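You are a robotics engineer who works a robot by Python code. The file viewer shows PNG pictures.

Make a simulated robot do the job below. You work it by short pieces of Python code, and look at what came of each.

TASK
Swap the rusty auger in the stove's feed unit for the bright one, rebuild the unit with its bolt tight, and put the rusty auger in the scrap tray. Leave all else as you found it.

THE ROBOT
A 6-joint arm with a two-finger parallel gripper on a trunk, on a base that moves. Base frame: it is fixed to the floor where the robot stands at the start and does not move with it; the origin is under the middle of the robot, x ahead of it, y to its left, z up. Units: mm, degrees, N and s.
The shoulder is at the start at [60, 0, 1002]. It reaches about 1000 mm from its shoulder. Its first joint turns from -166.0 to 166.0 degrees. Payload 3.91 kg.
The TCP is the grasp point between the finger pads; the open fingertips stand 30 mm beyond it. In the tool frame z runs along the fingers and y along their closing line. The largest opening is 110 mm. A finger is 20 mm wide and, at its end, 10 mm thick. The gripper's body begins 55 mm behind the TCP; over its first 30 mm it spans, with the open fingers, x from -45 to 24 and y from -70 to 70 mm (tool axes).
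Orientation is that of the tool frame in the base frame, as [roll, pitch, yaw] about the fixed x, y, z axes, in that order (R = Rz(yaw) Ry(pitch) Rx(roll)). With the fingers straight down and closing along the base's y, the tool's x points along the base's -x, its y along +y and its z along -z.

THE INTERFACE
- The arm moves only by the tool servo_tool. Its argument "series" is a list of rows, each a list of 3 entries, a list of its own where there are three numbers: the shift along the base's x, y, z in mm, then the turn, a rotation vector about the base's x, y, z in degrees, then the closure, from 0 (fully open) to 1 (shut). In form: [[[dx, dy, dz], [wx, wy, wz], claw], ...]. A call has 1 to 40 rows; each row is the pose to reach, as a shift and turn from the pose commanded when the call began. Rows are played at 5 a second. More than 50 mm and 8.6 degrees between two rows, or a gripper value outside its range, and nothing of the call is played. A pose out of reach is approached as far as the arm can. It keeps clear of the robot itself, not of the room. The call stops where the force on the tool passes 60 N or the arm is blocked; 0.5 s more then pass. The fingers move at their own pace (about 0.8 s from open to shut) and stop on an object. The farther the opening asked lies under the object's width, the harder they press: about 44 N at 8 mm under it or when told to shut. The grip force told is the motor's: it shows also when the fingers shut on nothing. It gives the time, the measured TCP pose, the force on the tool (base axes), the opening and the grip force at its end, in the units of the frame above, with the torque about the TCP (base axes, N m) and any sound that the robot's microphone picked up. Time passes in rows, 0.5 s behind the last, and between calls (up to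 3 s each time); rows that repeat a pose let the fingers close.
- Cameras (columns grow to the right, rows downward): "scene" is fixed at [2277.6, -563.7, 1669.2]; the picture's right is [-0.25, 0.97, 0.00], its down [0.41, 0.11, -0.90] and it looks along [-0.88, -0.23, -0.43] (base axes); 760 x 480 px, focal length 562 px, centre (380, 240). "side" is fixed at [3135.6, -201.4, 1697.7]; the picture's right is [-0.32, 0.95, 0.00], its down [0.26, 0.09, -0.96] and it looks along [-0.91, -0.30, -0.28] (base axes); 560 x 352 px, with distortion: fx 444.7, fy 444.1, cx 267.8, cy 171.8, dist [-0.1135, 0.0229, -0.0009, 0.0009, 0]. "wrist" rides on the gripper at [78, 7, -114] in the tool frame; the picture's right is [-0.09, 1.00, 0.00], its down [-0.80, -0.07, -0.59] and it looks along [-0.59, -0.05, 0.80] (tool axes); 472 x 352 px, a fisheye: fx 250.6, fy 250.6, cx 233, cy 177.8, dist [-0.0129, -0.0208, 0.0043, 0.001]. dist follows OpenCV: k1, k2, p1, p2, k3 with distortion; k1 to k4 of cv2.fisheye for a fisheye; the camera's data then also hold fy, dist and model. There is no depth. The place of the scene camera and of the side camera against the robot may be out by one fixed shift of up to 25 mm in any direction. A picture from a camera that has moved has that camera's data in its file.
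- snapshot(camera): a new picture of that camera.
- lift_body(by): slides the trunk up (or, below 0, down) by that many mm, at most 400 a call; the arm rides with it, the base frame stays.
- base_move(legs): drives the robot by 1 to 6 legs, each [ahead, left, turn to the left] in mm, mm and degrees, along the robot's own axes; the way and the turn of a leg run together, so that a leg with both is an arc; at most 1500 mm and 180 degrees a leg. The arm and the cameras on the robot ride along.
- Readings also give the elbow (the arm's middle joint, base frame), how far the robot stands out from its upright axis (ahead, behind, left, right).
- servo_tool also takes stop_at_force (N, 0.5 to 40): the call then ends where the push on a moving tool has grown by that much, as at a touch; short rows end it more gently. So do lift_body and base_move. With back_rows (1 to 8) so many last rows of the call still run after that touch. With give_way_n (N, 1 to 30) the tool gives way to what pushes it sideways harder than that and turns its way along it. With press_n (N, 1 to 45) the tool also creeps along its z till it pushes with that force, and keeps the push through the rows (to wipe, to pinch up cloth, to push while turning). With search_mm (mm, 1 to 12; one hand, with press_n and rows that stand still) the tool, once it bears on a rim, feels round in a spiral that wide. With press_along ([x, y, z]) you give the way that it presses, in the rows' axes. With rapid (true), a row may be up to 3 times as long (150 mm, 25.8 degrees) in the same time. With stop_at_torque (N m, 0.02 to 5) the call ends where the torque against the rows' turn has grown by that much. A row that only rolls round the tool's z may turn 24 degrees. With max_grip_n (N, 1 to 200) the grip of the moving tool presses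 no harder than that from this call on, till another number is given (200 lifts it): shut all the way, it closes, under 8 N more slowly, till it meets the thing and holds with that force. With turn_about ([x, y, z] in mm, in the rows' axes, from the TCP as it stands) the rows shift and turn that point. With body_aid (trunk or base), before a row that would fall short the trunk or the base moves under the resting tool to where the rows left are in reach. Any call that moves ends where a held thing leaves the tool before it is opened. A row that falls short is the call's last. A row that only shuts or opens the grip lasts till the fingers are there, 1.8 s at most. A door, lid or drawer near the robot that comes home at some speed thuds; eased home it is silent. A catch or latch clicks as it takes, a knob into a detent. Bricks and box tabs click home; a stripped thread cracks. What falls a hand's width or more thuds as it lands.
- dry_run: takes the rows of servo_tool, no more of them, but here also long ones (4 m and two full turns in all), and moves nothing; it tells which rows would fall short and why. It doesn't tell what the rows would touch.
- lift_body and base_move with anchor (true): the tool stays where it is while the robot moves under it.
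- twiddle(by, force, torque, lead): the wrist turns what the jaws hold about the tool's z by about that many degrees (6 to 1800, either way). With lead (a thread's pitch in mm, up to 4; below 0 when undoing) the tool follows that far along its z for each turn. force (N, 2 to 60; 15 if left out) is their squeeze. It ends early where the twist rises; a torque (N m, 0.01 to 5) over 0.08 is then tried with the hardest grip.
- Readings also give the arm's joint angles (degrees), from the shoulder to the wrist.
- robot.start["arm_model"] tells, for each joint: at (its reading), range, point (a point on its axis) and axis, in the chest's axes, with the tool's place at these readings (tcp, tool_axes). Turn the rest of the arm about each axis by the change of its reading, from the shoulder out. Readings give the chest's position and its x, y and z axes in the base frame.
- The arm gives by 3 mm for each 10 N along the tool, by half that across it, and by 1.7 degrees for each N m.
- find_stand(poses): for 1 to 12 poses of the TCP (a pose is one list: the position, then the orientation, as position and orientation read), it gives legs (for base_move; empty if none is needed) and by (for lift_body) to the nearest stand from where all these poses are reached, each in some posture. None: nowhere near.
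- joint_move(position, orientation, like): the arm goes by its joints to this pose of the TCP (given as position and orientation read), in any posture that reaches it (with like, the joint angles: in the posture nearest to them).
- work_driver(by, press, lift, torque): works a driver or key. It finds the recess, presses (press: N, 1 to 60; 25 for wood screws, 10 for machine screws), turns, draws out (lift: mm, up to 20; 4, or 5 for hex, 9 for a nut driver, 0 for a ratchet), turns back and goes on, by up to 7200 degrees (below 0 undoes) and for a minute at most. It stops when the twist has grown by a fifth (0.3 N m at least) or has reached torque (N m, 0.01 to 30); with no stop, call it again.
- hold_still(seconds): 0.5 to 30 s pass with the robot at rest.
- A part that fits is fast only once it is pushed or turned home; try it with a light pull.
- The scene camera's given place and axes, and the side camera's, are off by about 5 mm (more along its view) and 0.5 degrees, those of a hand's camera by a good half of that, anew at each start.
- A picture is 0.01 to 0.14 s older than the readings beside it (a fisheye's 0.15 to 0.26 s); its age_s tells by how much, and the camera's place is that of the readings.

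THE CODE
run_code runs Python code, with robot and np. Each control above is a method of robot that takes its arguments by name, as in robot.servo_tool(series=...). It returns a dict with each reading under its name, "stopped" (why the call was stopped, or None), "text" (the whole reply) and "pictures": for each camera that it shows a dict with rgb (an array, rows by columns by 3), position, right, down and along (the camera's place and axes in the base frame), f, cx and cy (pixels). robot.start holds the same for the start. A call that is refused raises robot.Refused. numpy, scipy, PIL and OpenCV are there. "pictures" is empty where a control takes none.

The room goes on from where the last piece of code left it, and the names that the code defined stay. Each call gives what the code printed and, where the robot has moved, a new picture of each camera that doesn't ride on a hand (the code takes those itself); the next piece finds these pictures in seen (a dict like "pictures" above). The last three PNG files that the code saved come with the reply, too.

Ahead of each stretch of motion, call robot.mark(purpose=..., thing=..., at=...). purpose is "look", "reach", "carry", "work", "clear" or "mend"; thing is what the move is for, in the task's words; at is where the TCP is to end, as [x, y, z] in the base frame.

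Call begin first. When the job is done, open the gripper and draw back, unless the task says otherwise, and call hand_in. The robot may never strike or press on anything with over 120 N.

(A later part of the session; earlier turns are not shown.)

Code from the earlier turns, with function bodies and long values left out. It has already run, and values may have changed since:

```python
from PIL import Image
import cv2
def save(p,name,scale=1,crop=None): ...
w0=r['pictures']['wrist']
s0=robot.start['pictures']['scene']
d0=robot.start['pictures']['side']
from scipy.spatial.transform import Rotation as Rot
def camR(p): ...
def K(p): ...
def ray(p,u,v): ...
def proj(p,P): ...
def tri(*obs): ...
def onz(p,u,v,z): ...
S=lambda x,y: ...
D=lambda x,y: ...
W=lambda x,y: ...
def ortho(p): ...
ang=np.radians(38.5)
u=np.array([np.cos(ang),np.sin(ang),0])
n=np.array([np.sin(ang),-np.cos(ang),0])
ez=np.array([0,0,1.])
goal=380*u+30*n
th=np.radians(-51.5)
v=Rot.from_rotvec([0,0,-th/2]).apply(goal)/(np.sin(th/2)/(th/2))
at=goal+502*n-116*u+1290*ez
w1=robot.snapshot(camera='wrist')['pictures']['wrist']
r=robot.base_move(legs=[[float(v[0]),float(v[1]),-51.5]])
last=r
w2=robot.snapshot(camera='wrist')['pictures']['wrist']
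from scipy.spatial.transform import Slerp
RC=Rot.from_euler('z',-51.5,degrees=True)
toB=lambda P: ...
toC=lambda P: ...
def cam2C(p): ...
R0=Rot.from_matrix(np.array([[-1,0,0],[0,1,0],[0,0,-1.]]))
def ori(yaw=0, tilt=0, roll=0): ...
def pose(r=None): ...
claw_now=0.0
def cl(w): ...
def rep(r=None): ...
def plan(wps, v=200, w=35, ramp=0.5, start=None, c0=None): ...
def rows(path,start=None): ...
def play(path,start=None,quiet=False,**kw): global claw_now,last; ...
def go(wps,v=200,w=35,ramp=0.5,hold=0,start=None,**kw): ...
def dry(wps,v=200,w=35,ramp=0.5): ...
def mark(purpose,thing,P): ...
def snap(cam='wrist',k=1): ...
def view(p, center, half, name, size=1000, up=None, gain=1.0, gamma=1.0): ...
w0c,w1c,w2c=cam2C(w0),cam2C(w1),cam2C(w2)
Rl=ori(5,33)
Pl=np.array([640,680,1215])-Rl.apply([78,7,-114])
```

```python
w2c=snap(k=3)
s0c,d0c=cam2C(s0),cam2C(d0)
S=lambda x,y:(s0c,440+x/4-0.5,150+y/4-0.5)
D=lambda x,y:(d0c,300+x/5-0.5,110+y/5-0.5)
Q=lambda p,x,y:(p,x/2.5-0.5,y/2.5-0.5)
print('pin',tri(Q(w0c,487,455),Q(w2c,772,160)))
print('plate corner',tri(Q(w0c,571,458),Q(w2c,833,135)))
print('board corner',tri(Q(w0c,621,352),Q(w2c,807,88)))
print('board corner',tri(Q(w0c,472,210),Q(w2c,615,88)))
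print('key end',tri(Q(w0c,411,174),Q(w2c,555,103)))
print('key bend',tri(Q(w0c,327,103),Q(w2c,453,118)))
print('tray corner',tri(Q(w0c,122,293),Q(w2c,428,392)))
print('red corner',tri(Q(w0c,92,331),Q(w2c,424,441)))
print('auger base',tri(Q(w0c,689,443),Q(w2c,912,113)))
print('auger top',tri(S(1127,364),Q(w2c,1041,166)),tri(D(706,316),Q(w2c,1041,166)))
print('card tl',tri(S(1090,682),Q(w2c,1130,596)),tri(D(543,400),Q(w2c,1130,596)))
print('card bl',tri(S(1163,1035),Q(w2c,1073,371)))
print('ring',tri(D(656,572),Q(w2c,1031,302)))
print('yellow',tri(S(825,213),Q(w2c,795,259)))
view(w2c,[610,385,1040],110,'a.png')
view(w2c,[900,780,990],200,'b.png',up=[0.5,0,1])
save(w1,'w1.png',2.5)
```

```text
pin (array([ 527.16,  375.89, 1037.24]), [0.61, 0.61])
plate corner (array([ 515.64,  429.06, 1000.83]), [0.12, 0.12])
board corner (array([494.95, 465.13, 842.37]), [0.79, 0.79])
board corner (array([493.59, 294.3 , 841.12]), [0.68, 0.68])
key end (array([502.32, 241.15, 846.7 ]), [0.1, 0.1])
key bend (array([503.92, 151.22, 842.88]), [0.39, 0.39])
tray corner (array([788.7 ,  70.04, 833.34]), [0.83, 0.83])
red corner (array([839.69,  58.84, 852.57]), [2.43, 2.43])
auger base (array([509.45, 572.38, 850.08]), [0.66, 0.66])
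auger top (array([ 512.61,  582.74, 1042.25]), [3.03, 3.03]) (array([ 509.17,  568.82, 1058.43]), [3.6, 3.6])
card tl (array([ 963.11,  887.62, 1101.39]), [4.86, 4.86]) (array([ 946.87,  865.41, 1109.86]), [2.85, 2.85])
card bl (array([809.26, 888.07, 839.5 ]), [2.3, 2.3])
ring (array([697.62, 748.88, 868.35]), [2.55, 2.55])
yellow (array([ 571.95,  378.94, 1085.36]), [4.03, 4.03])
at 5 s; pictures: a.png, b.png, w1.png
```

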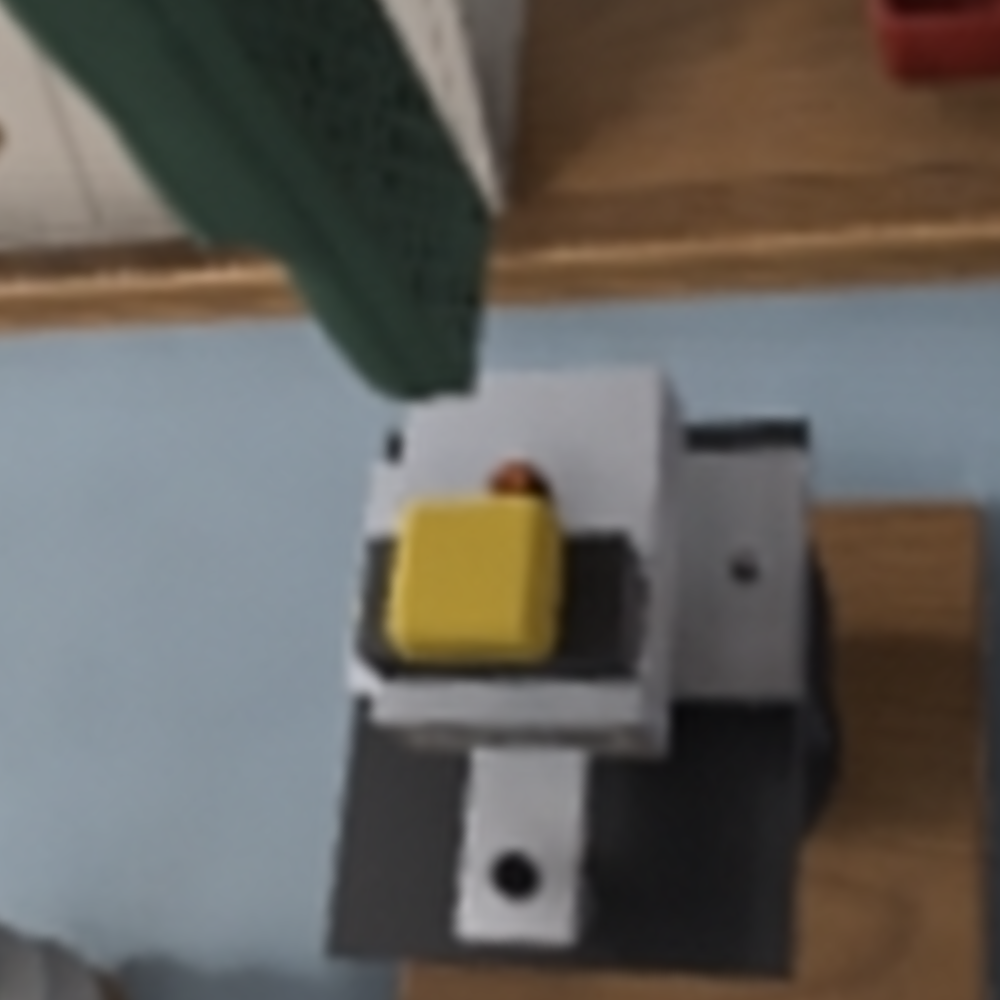

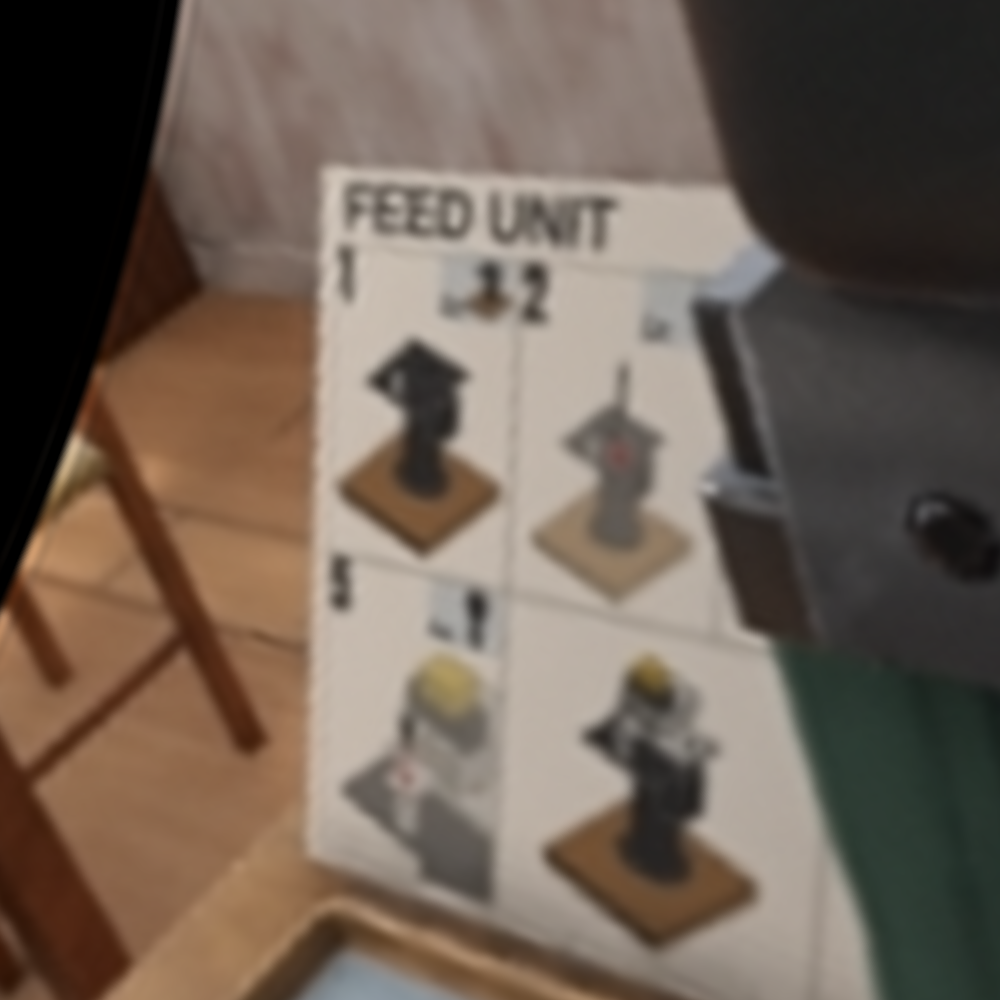

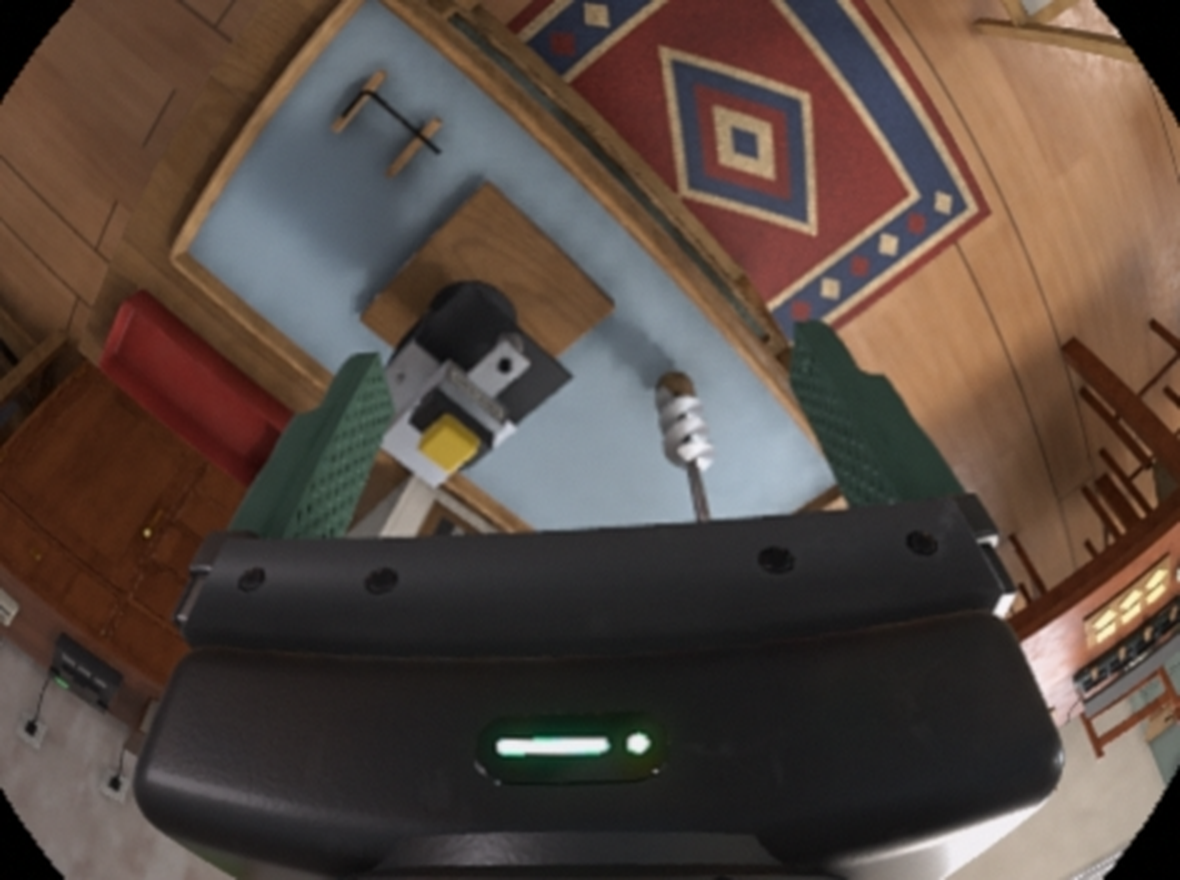

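```python
Rk=ori(90,0,-30)
G=np.array([503,200,845.])
Pk=G-Rk.apply([0,0,23]); print(Pk)
Ppre=Pk+np.array([-20,0,75.])
dry([(Ppre,Rk,cl(30)),(Pk,Rk,cl(16))])
# use poses
bolt=np.array([527.2,375.9,1037.])
for yw in (30,60,90,120,150,180):
    Ru=ori(90+yw,0,60); Pu=bolt-Ru.apply([50,-26,38])
    print(yw,Pu,Ru.apply([0,0,1]),robot.dry_run(series=rows([(Ppre,Rk,0),(Ppre+[0,0,220],ori(90+yw/2,0,15),0),(Pu+[0,0,60],Ru,0),(Pu,Ru,0)]))['text'])
```

```text
[491.5  200.   864.92]
18 rows: would fall short: row 16, 17, 18 (row 16: joint 6 at its end (1 is at the shoulder); short by 35.0 mm and 2.0 degrees; another posture of the arm reaches the last pose; with body_aid the robot looks for a place from which the rows are in reach)
30 [ 519.44  429.16 1078.52] [-0.75 -0.43 -0.5 ] would fall short: row 3, 4 (row 3: joint 5 at its end (1 is at the shoulder); short by 48.0 mm and 11.0 degrees; no clear posture reaches the last pose from here; it does with the base 100.0 mm ahead and 0.0 to the left; it does with the tool turned by [-6.0, -14.0, 0.0] degrees about the base axes; with body_aid the robot looks for a place from which the rows are in reach)
60 [ 493.85  418.14 1078.52] [-0.43 -0.75 -0.5 ] every row is in reach
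90 [ 477.2   395.81 1078.52] [-0.   -0.87 -0.5 ] would fall short: row 3, 4 (row 3: joint 6 at its end (1 is at the shoulder); short by 55.0 mm and 86.0 degrees; another posture of the arm reaches the last pose; with body_aid the robot looks for a place from which the rows are in reach)
120 [ 473.94  368.14 1078.52] [ 0.43 -0.75 -0.5 ] would fall short: row 3, 4 (row 3: the arm can't take that pose from this posture; short by 55.0 mm and 96.0 degrees; another posture of the arm reaches the last pose; with body_aid the robot looks for a place from which the rows are in reach)
150 [ 484.96  342.55 1078.52] [ 0.75 -0.43 -0.5 ] would fall short: row 3, 4 (row 3: the arm can't take that pose from this posture; short by 24.0 mm and 49.0 degrees; another posture of the arm reaches the last pose; with body_aid the robot looks for a place from which the rows are in reach)
180 [ 507.29  325.9  1078.52] [ 0.87 -0.   -0.5 ] would fall short: row 2, 3, 4 (row 2: the arm can't take that pose from this posture; short by 183.0 mm and 223.0 degrees; another posture of the arm reaches the last pose; with body_aid the robot looks for a place from which the rows are in reach)
at 5 s; pictures: scene, side
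```

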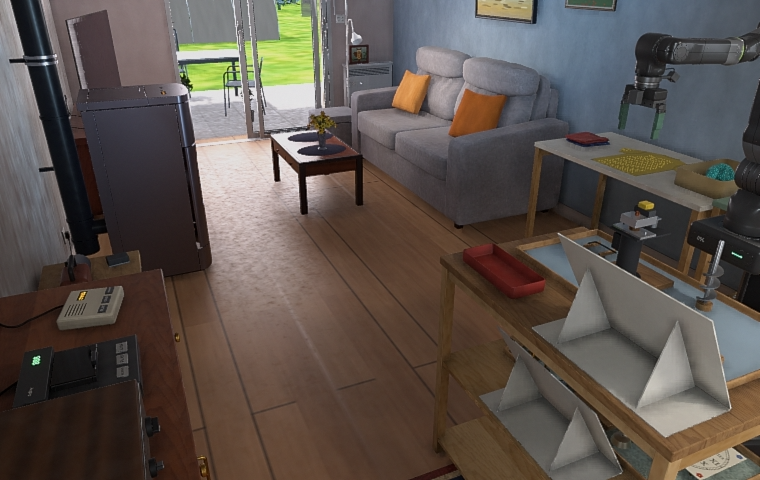

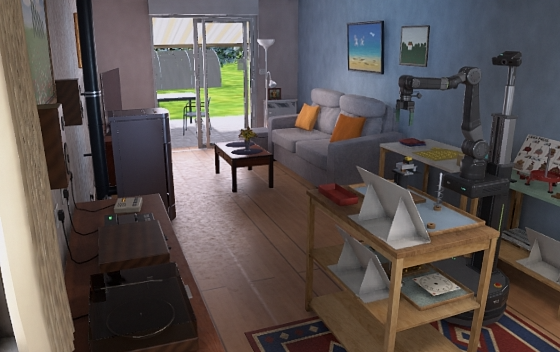

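```python
from scipy.optimize import least_squares
AM=robot.start['arm_model']; q_at=np.array(AM['at']); JR=np.array(AM['range']); idx=[0,1,3,4,5,6]
AX=np.array(AM['axis']); PT=np.array(AM['point'])
def chest(r=None):
    r=r or last
    return toC(r['chest position']), RC.inv()*Rot.from_matrix(np.array(r['chest axes']).T)
def fk(q,ch=None,full=False):
    cp,cR=ch or chest(); R=np.eye(3); t=np.zeros(3); pts=[];axs=[]
    for i in idx:
        pts.append(R@PT[i]+t); a=AX[i]/np.linalg.norm(AX[i]); axs.append(R@a)
        Ri=Rot.from_rotvec(a*np.radians(q[i]-q_at[i])).as_matrix()
        t=t+R@(PT[i]-Ri@PT[i]); R=R@Ri
    P=cp+cR.apply(R@np.array(AM['tcp'])+t); RR=cR*Rot.from_matrix(R@np.array(AM['tool_axes']).T)
    if full: return P,RR,cp+cR.apply(pts),cR.apply(axs)
    return P,RR
def ik(P,R,q0,ch=None):
    q=np.array(q0,float); ch=ch or chest()
    for it in range(80):
        p,rr,pts,axs=fk(q,ch,True)
        e=np.r_[np.array(P)-p,200*(R*rr.inv()).as_rotvec()]
        if np.linalg.norm(e)<0.05: break
        J=np.r_[np.cross(axs,p-pts).T,200*axs.T]
        dq=np.linalg.solve(J.T@J+25*np.eye(6),J.T@e); m=np.abs(dq).max()
        if m>0.2: dq*=0.2/m
        q[idx]+=np.degrees(dq)
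    return q,np.linalg.norm(e)
def follow(path,q0=None,ch=None):
    q=np.array(last['joint angles']) if q0 is None else q0; out=[]
    for p,rr,c in path:
        q,e=ik(p,rr,q,ch); out.append(np.r_[q,e])
    return np.array(out)
P,R=fk(last['joint angles']); print(P,pose()[0],np.degrees((R*pose()[1].inv()).magnitude()))
cp,cR=chest()
for dz in (0,-150,-300):
  ch=(cp+[0,0,dz],cR)
  for sg in (1,-1):
    Rk=ori(90*sg,0,-30*sg); Pk=G-Rk.apply([0,0,23])
    Qs=follow(plan([(Pk,Rk,0)]),ch=ch); qk=Qs[-1,:7]; print('dz',dz,'sg',sg,'pick',Qs[-1].round(0))
    Ru=ori(90*sg+60,0,60*sg); Pu=bolt-Ru.apply([50*sg,-26*sg,38])
    Qs=follow(plan([(Pk+[0,0,280],ori(90*sg+20,0,10*sg),0),(Pu,Ru,0)],start=(Pk,Rk)),qk,ch); q=Qs[-1,:7]
    for yw in (30,60,90,120,150,180,210):
        Ru=ori(90*sg+yw,0,60*sg); Pu=bolt-Ru.apply([50*sg,-26*sg,38]); q,e=ik(Pu,Ru,q,ch); print('    ',yw,q.round(0),round(e,1))
```

```text
[ 544.28  273.27 1285.36] [ 535.18  262.38 1289.3 ] 0.7708367186898673
dz 0 sg 1 pick [  33.   50.    0.  105.   94.   17. -214.    0.]
     30 [ -19.   51.    0.   72.  -10.  116. -100.] 0.0
     60 [ -27.   44.    0.   89.  -28.  100. -113.] 0.0
     90 [ -32.   36.    0.  109.  -48.   81. -119.] 0.0
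     120 [ -27.   28.    0.  128.  -80.   61. -116.] 0.0
     150 [   2.   22.    0.  137. -144.   42. -103.] 0.0
     180 [  25.   19.    0.  123. -230.   30.  -57.] 0.0
     210 [  28.   26.    0.  108. -273.   48.  -34.] 0.0
dz 0 sg -1 pick [ 33.  50.   0. 105.  94.  17. -34.   0.]
     30 [-19.  51.   0.  72. -10. 116.  80.] 0.0
     60 [-27.  44.   0.  89. -28. 100.  67.] 0.0
     90 [-32.  36.   0. 109. -48.  81.  61.] 0.0
     120 [-27.  28.   0. 128. -80.  61.  64.] 0.0
     150 [   2.   22.    0.  137. -144.   42.   77.] 0.0
     180 [  25.   19.    0.  123. -230.   30.  123.] 0.0
     210 [  28.   26.    0.  108. -273.   48.  146.] 0.0
dz -150 sg 1 pick [  24.   27.    0.  108.   37.   21. -147.    0.]
     30 [ -19.   41.    0.   64.  -13.  133. -105.] 0.0
     60 [ -27.   32.    0.   81.  -32.  117. -124.] 0.0
     90 [ -32.   21.    0.  100.  -48.   97. -137.] 0.0
     120 [ -30.    9.    0.  117.  -65.   73. -147.] 0.0
     150 [ -11.   -2.    0.  128.  -89.   34. -158.] 0.0
     180 [   5.   -2.    0.  126.  -48.   -6. -224.] 0.0
     210 [  31.   10.    0.  117. -100.  -51. -206.] 0.0
dz -150 sg -1 pick [ 24.  27.   0. 108.  37.  21.  33.   0.]
     30 [-19.  41.   0.  64. -13. 133.  75.] 0.0
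     60 [-27.  33.   0.  81. -32. 117.  56.] 0.0
     90 [-32.  21.   0. 100. -48.  97.  43.] 0.0
     120 [-30.   9.   0. 117. -65.  73.  33.] 0.0
     150 [-11.  -2.   0. 128. -89.  34.  22.] 0.0
     180 [  5.  -2.   0. 126. -48.  -6. -44.] 0.0
     210 [  31.   10.    0.  117. -100.  -51.  -26.] 0.0
dz -300 sg 1 pick [  23.   10.    0.  101.   18.   42. -123.    0.]
     30 [ -19.   37.    0.   47.  -22.  153. -116.] 0.0
     60 [ -26.   27.    0.   66.  -42.  133. -140.] 0.0
     90 [ -32.   14.    0.   84.  -53.  112. -155.] 0.0
     120 [ -31.    1.    0.   99.  -60.   86. -171.] 0.0
     150 [ -19.  -11.    0.  107.  -56.   51. -196.] 0.0
     180 [  -0.  -11.    0.   99.    0.   32. -270.] 0.0
     210 [  22.   -0.    0.   83.   51.   62. -332.] 0.0
dz -300 sg -1 pick [ 23.  10.   0. 101.  18.  42.  57.   0.]
     30 [-19.  37.   0.  47. -22. 153.  64.] 0.0
     60 [-26.  27.   0.  66. -42. 133.  40.] 0.0
     90 [-32.  14.   0.  84. -53. 112.  25.] 0.0
     120 [-31.   1.   0.  99. -60.  86.   9.] 0.0
     150 [-19. -11.   0. 107. -57.  51. -16.] 0.0
     180 [ -0. -11.   0.  99.   0.  32. -90.] 0.0
     210 [  22.   -0.    0.   83.   51.   62. -152.] 0.0
at 5 s; pictures: none, as the robot has not moved
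```

```python
off=cR.inv().apply(pose()[0]-fk(last['joint angles'])[0]); PT=PT+off; AM=dict(AM); AM['tcp']=np.array(AM['tcp'])+off
Rk=ori(90,0,-30); Pk=G-Rk.apply([0,0,23])
mark('reach','hex key',Pk)
last=robot.lift_body(by=-130); rep()
w3=snap(k=3); save(w3,'w3.png',2.5)
v3k=view(w3,[515,195,845],65,'a.png')
v3b=view(w3,[575,376,1037],75,'b.png')
```

```text
t 6.9 P [ 535.29  263.96 1159.7 ] yaw -0.10 tilt 0.20 roll 0.00 F [0.64 0.   0.1 ] M [ 0.04 -0.01  0.02] w 110.0 g 0.1 J [6.3, 18.9, 0.0, 68.6, 0.0, 92.4, -6.3] stop None
at 7 s; pictures: scene, side, w3.png, a.png, b.png
```

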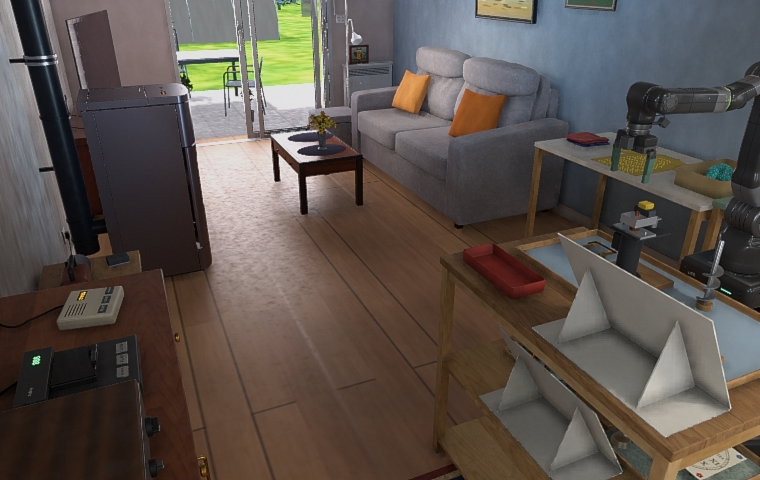

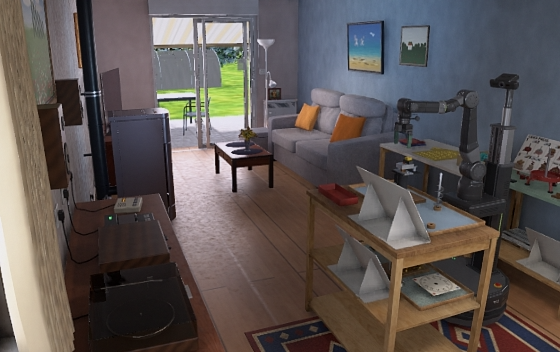

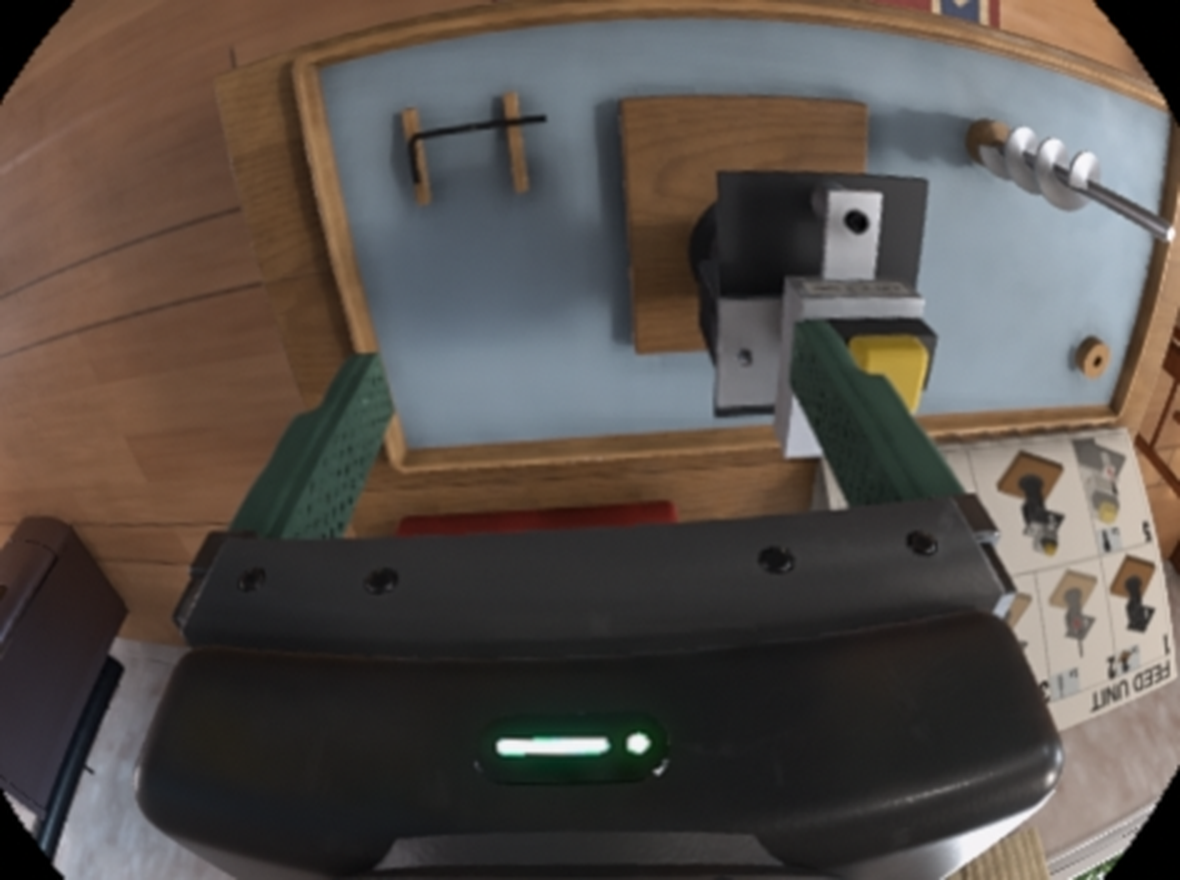

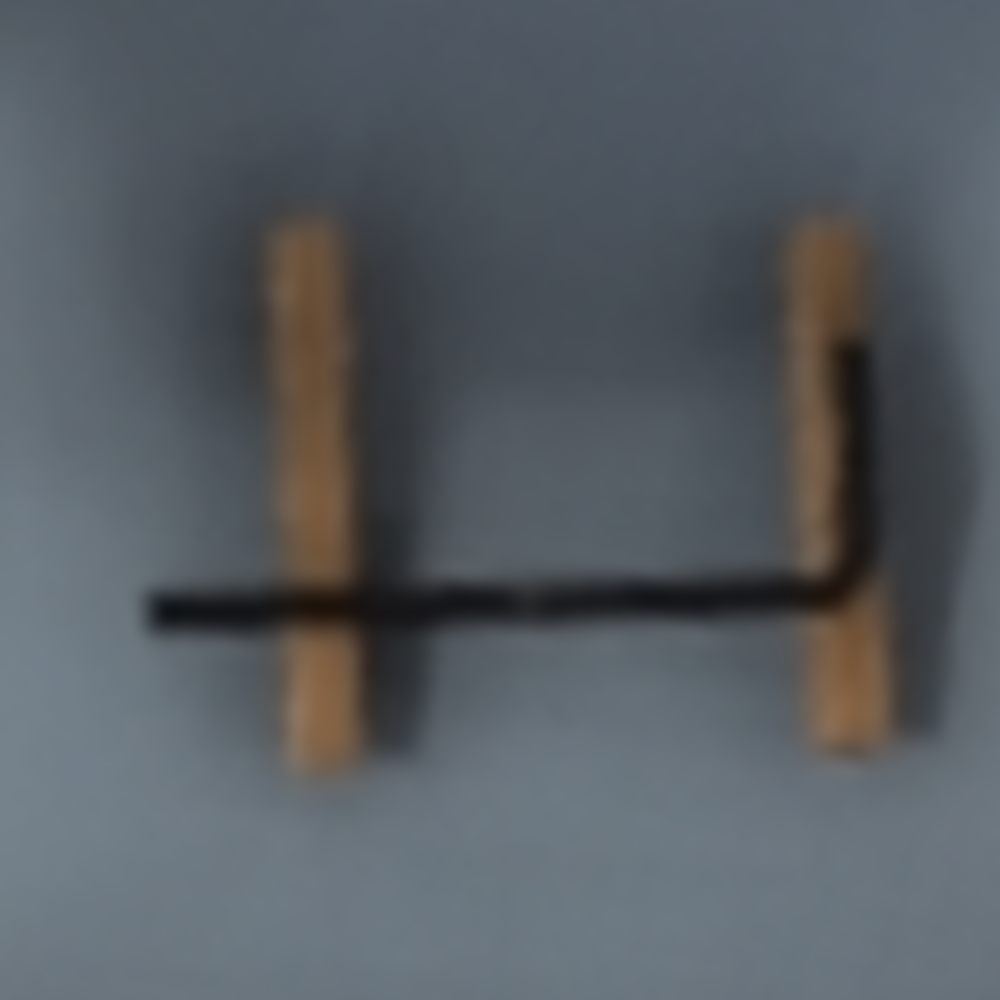

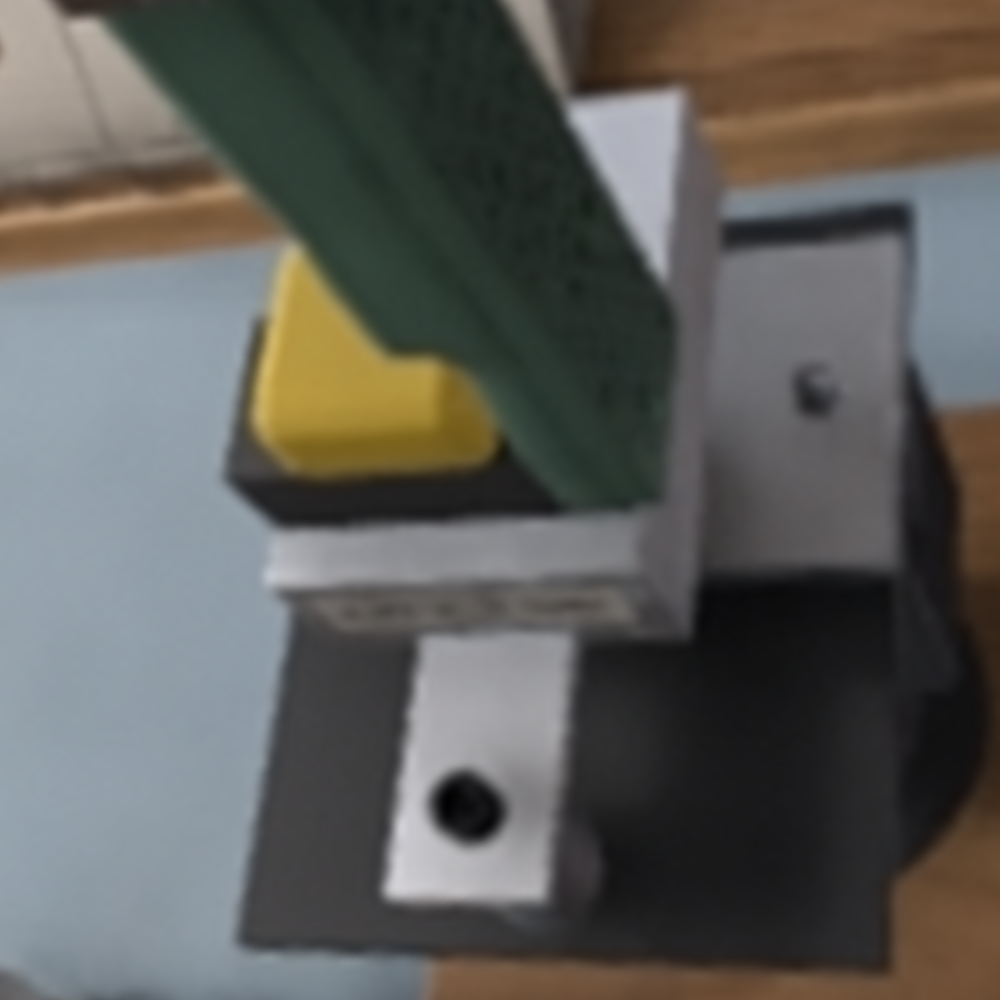

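```python
Ppre=Pk-Rk.apply([0,0,45])
wp=[(Ppre,Rk,cl(26))]
dry(wp); print(follow(plan(wp)).round(0)[::3])
go(wp)
w4=snap(k=3); save(w4,'w4.png',2.5)
v4=view(w4,[510,195,845],65,'a.png')
```

```text
16 rows: every row is in reach
[[   6.   18.    0.   70.    0.   90.   -8.    0.]
 [   7.   16.    0.   82.   -3.   76.  -24.    0.]
 [   8.   14.    0.   94.   -4.   58.  -44.    0.]
 [  12.   15.    0.  105.   -2.   39.  -68.    0.]
 [  17.   19.    0.  111.   14.   24. -107.    0.]
 [  23.   23.    0.  111.   35.   21. -143.    0.]]
t 11.3 P [468.83 199.52 904.4 ] yaw 90.01 tilt -0.23 roll -29.80 F [-0.67 -0.36  0.7 ] M [ 0.03 -0.01  0.03] w 27.1 g 0.0 J [23.2, 23.2, 0.0, 110.7, 32.3, 21.3, -141.0] stop None
   | joints allow a turn about the tool's z of: [310.0, -30.0]
at 11 s; pictures: scene, side, w4.png, a.png
```

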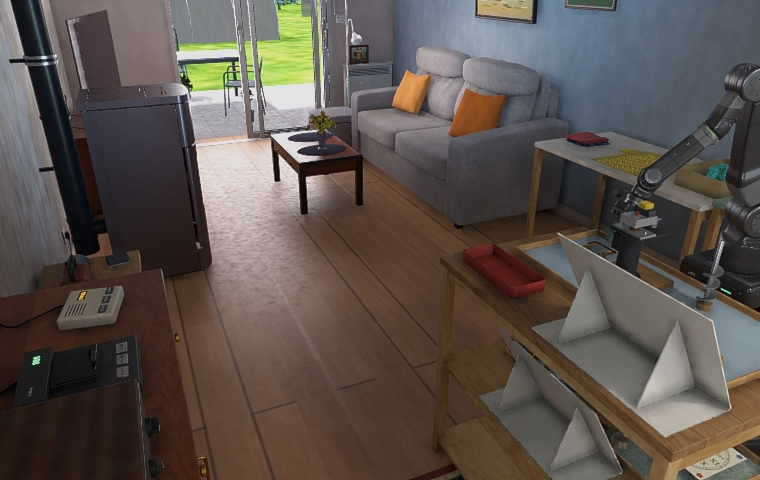

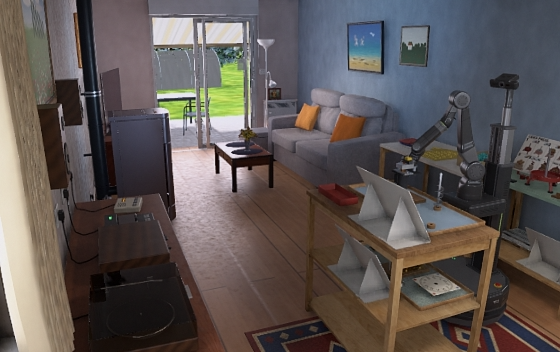

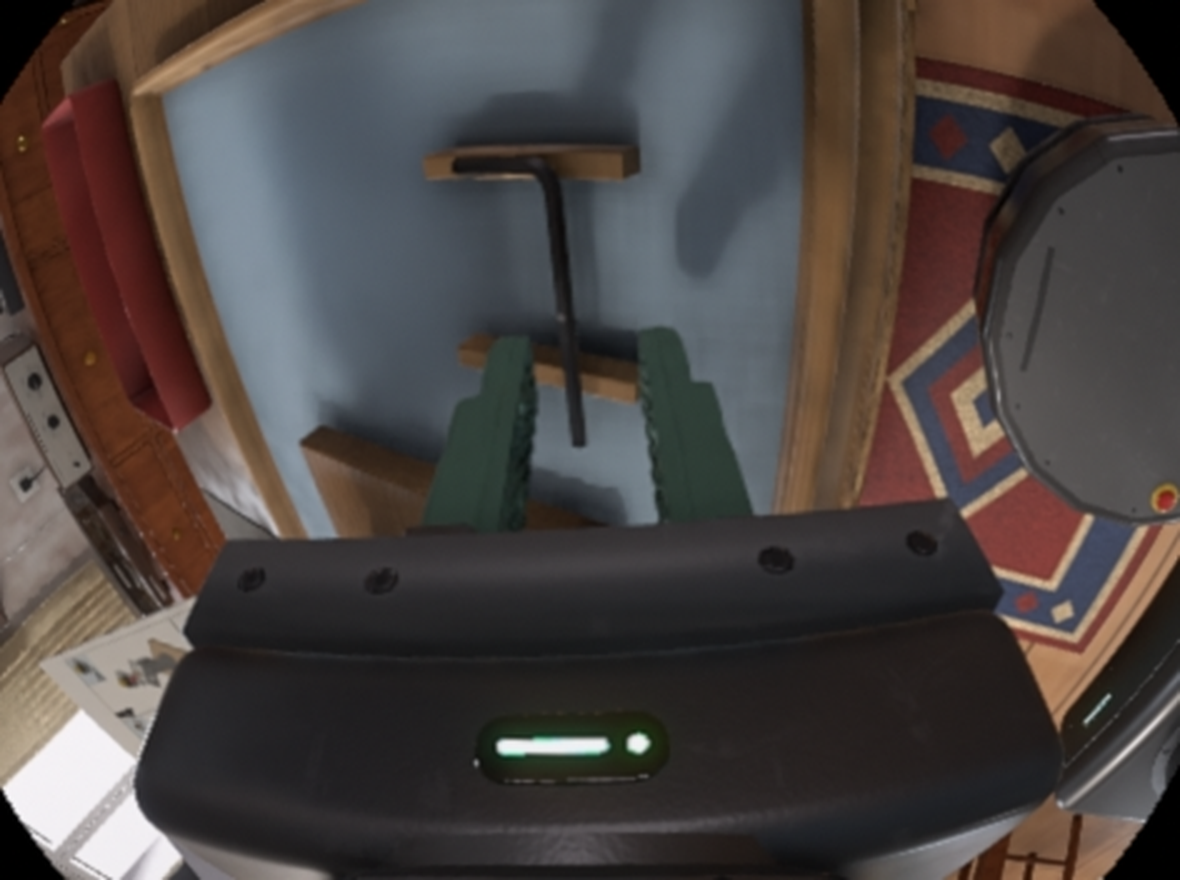

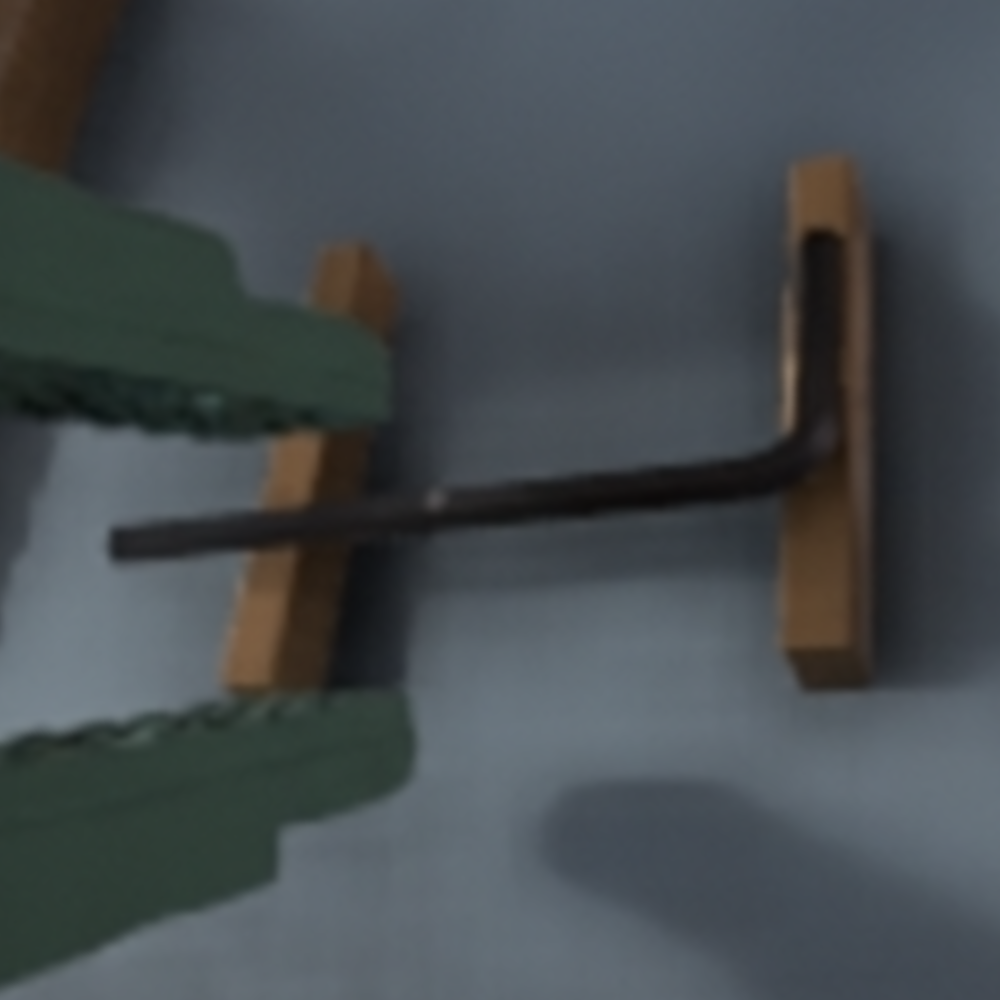

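```python
from PIL import ImageDraw
V=lambda v,x,y:(v,x,y)
print('key end',tri(V(v3k,148,612),V(v4,110,545),Q(w0c,411,174)))
print('key short',tri(V(v3k,853,342),V(v4,822,232)))
print('rail1 near',tri(V(v3k,853,752),V(v4,817,648)))
print('rail1 far',tri(V(v3k,830,218),V(v4,822,159)))
print('rail2 far',tri(V(v3k,308,220),V(v4,341,244)))
print('board',tri(Q(w3,636,352),Q(w4,301,444),Q(w0c,331,366)))
w0c['tcp']=pose(robot.start); w1c['tcp']=(toC([502.6,-115.7,1289.5]),RC.inv()*Rot.from_euler('xyz',[180,0.1,180],degrees=True))
for p in (w0c,w1c,w2c,w3,w4):
    P,R=p['tcp']; print(R.inv().apply(p['position']-P),R.inv().apply(camR(p)).ravel().round(4).tolist())
def sheet(pics,pts,name,half=10,size=200,gamma=0.7):
    im=Image.new('RGB',(size*len(pics),size*len(pts))); vs={}
    for j,(k,P) in enumerate(pts.items()):
        for i,p in enumerate(pics):
            v=view(p,P,half,None,size,gamma=gamma); vs[i,j]=v; t=Image.fromarray(v['rgb']); d=ImageDraw.Draw(t); c=size//2
            for a,b in ((-14,-5),(5,14)): d.line([c+a,c,c+b,c],fill=(255,0,0)); d.line([c,c+a,c,c+b],fill=(255,0,0))
            d.text((2,2),'%s %d'%(k,i),fill=(255,255,0)); im.paste(t,(i*size,j*size))
    im.save(name); return vs
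pics=[w0c,w1c,w2c,w3,w4]
pts={'b1':[494.9,465.1,842],'b2':[493.6,294.3,842],'b3':[664,294,842],'kend':[502.3,241.2,846],'f1':[515.6,429,1001],'bolt':[527.2,375.9,1037]}
vs=sheet(pics,pts,'a.png',12,200)
```

```text
key end (array([499.09, 242.03, 860.56]), [1.1, 0.43, 1.4])
key short (array([532.41, 150.29, 860.16]), [0.37, 0.37])
rail1 near (array([480.27, 152.01, 853.91]), [0.42, 0.42])
rail1 far (array([549.65, 151.14, 855.12]), [0.05, 0.05])
rail2 far (array([549.85, 219.96, 856.3 ]), [0.14, 0.14])
board (array([674.72, 290.39, 863.18]), [1.95, 1.82, 3.72])
[  78.2     7.8  -113.25] [-0.0876, 0.9962, -0.0029, -0.7997, -0.0721, -0.596, -0.5939, -0.0498, 0.803]
[  78.8     7.2  -113.34] [-0.0873, 0.9962, -0.0001, -0.8005, -0.0703, -0.5952, -0.593, -0.0519, 0.8036]
[  78.65    6.61 -114.84] [-0.0897, 0.996, -0.0016, -0.8015, -0.0732, -0.5935, -0.5912, -0.052, 0.8048]
[  78.44    5.83 -113.77] [-0.0892, 0.996, -0.0002, -0.8029, -0.072, -0.5918, -0.5894, -0.0527, 0.8061]
[  79.16    7.83 -113.07] [-0.0896, 0.996, 0.0014, -0.8016, -0.0712, -0.5936, -0.5911, -0.0543, 0.8048]
at 11 s; pictures: a.png
```

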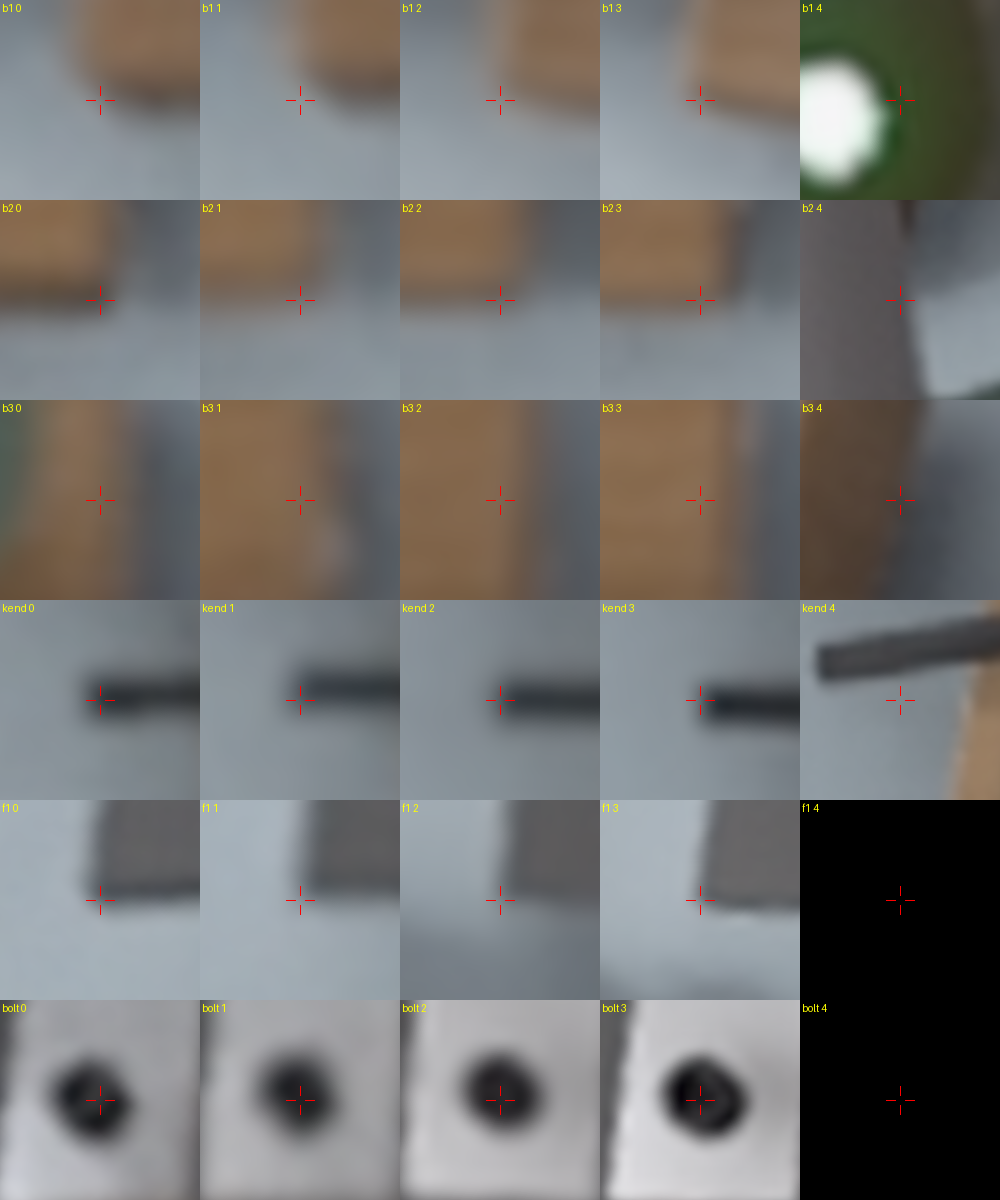

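```python
HEp=np.mean([p['tcp'][1].inv().apply(p['position']-p['tcp'][0]) for p in pics],0)
HER=Rot.concatenate([p['tcp'][1].inv()*Rot.from_matrix(camR(p).T) for p in pics]).mean()
def toolcam(p,hp=None,hr=None):
    q=dict(p); q['position']=HEp if hp is None else hp; M=(hr or HER).as_matrix(); q['right'],q['down'],q['along']=M.T; return q
t3=toolcam(w3); t4=toolcam(w4)
im=Image.new('RGB',(1200,1200))
for k,(t,y) in enumerate(((t3,-55),(toolcam(w0c),55),(t4,-13.3),(t4,13.3))):
    c=proj(t,[0,y,20])[0]; x0,y0=int(c[0])-30,int(c[1])-30
    a=Image.fromarray((255*(t['rgb']/255.)**0.6).astype(np.uint8)).crop((x0,y0,x0+60,y0+60)).resize((600,600),Image.LANCZOS); d=ImageDraw.Draw(a)
    for P in ([10,y,30],[-10,y,30],[10,y+np.sign(y)*10,30],[10,y,0],[-10,y,0]):
        uv=(proj(t,P)[0]+0.5-[x0,y0])*10; d.ellipse([uv[0]-3,uv[1]-3,uv[0]+3,uv[1]+3],outline=(255,0,0))
    im.paste(a,(k%2*600,k//2*600)); print(k,x0,y0)
im.save('a.png')
print(HEp); print(robot.snapshot(camera='wrist').keys())
```

```text
0 119 129
1 289 116
2 181 123
3 224 120
[  78.65    7.05 -113.65]
dict_keys(['stopped', 'text', 'taken', 'pictures'])
at 11 s; pictures: a.png
```

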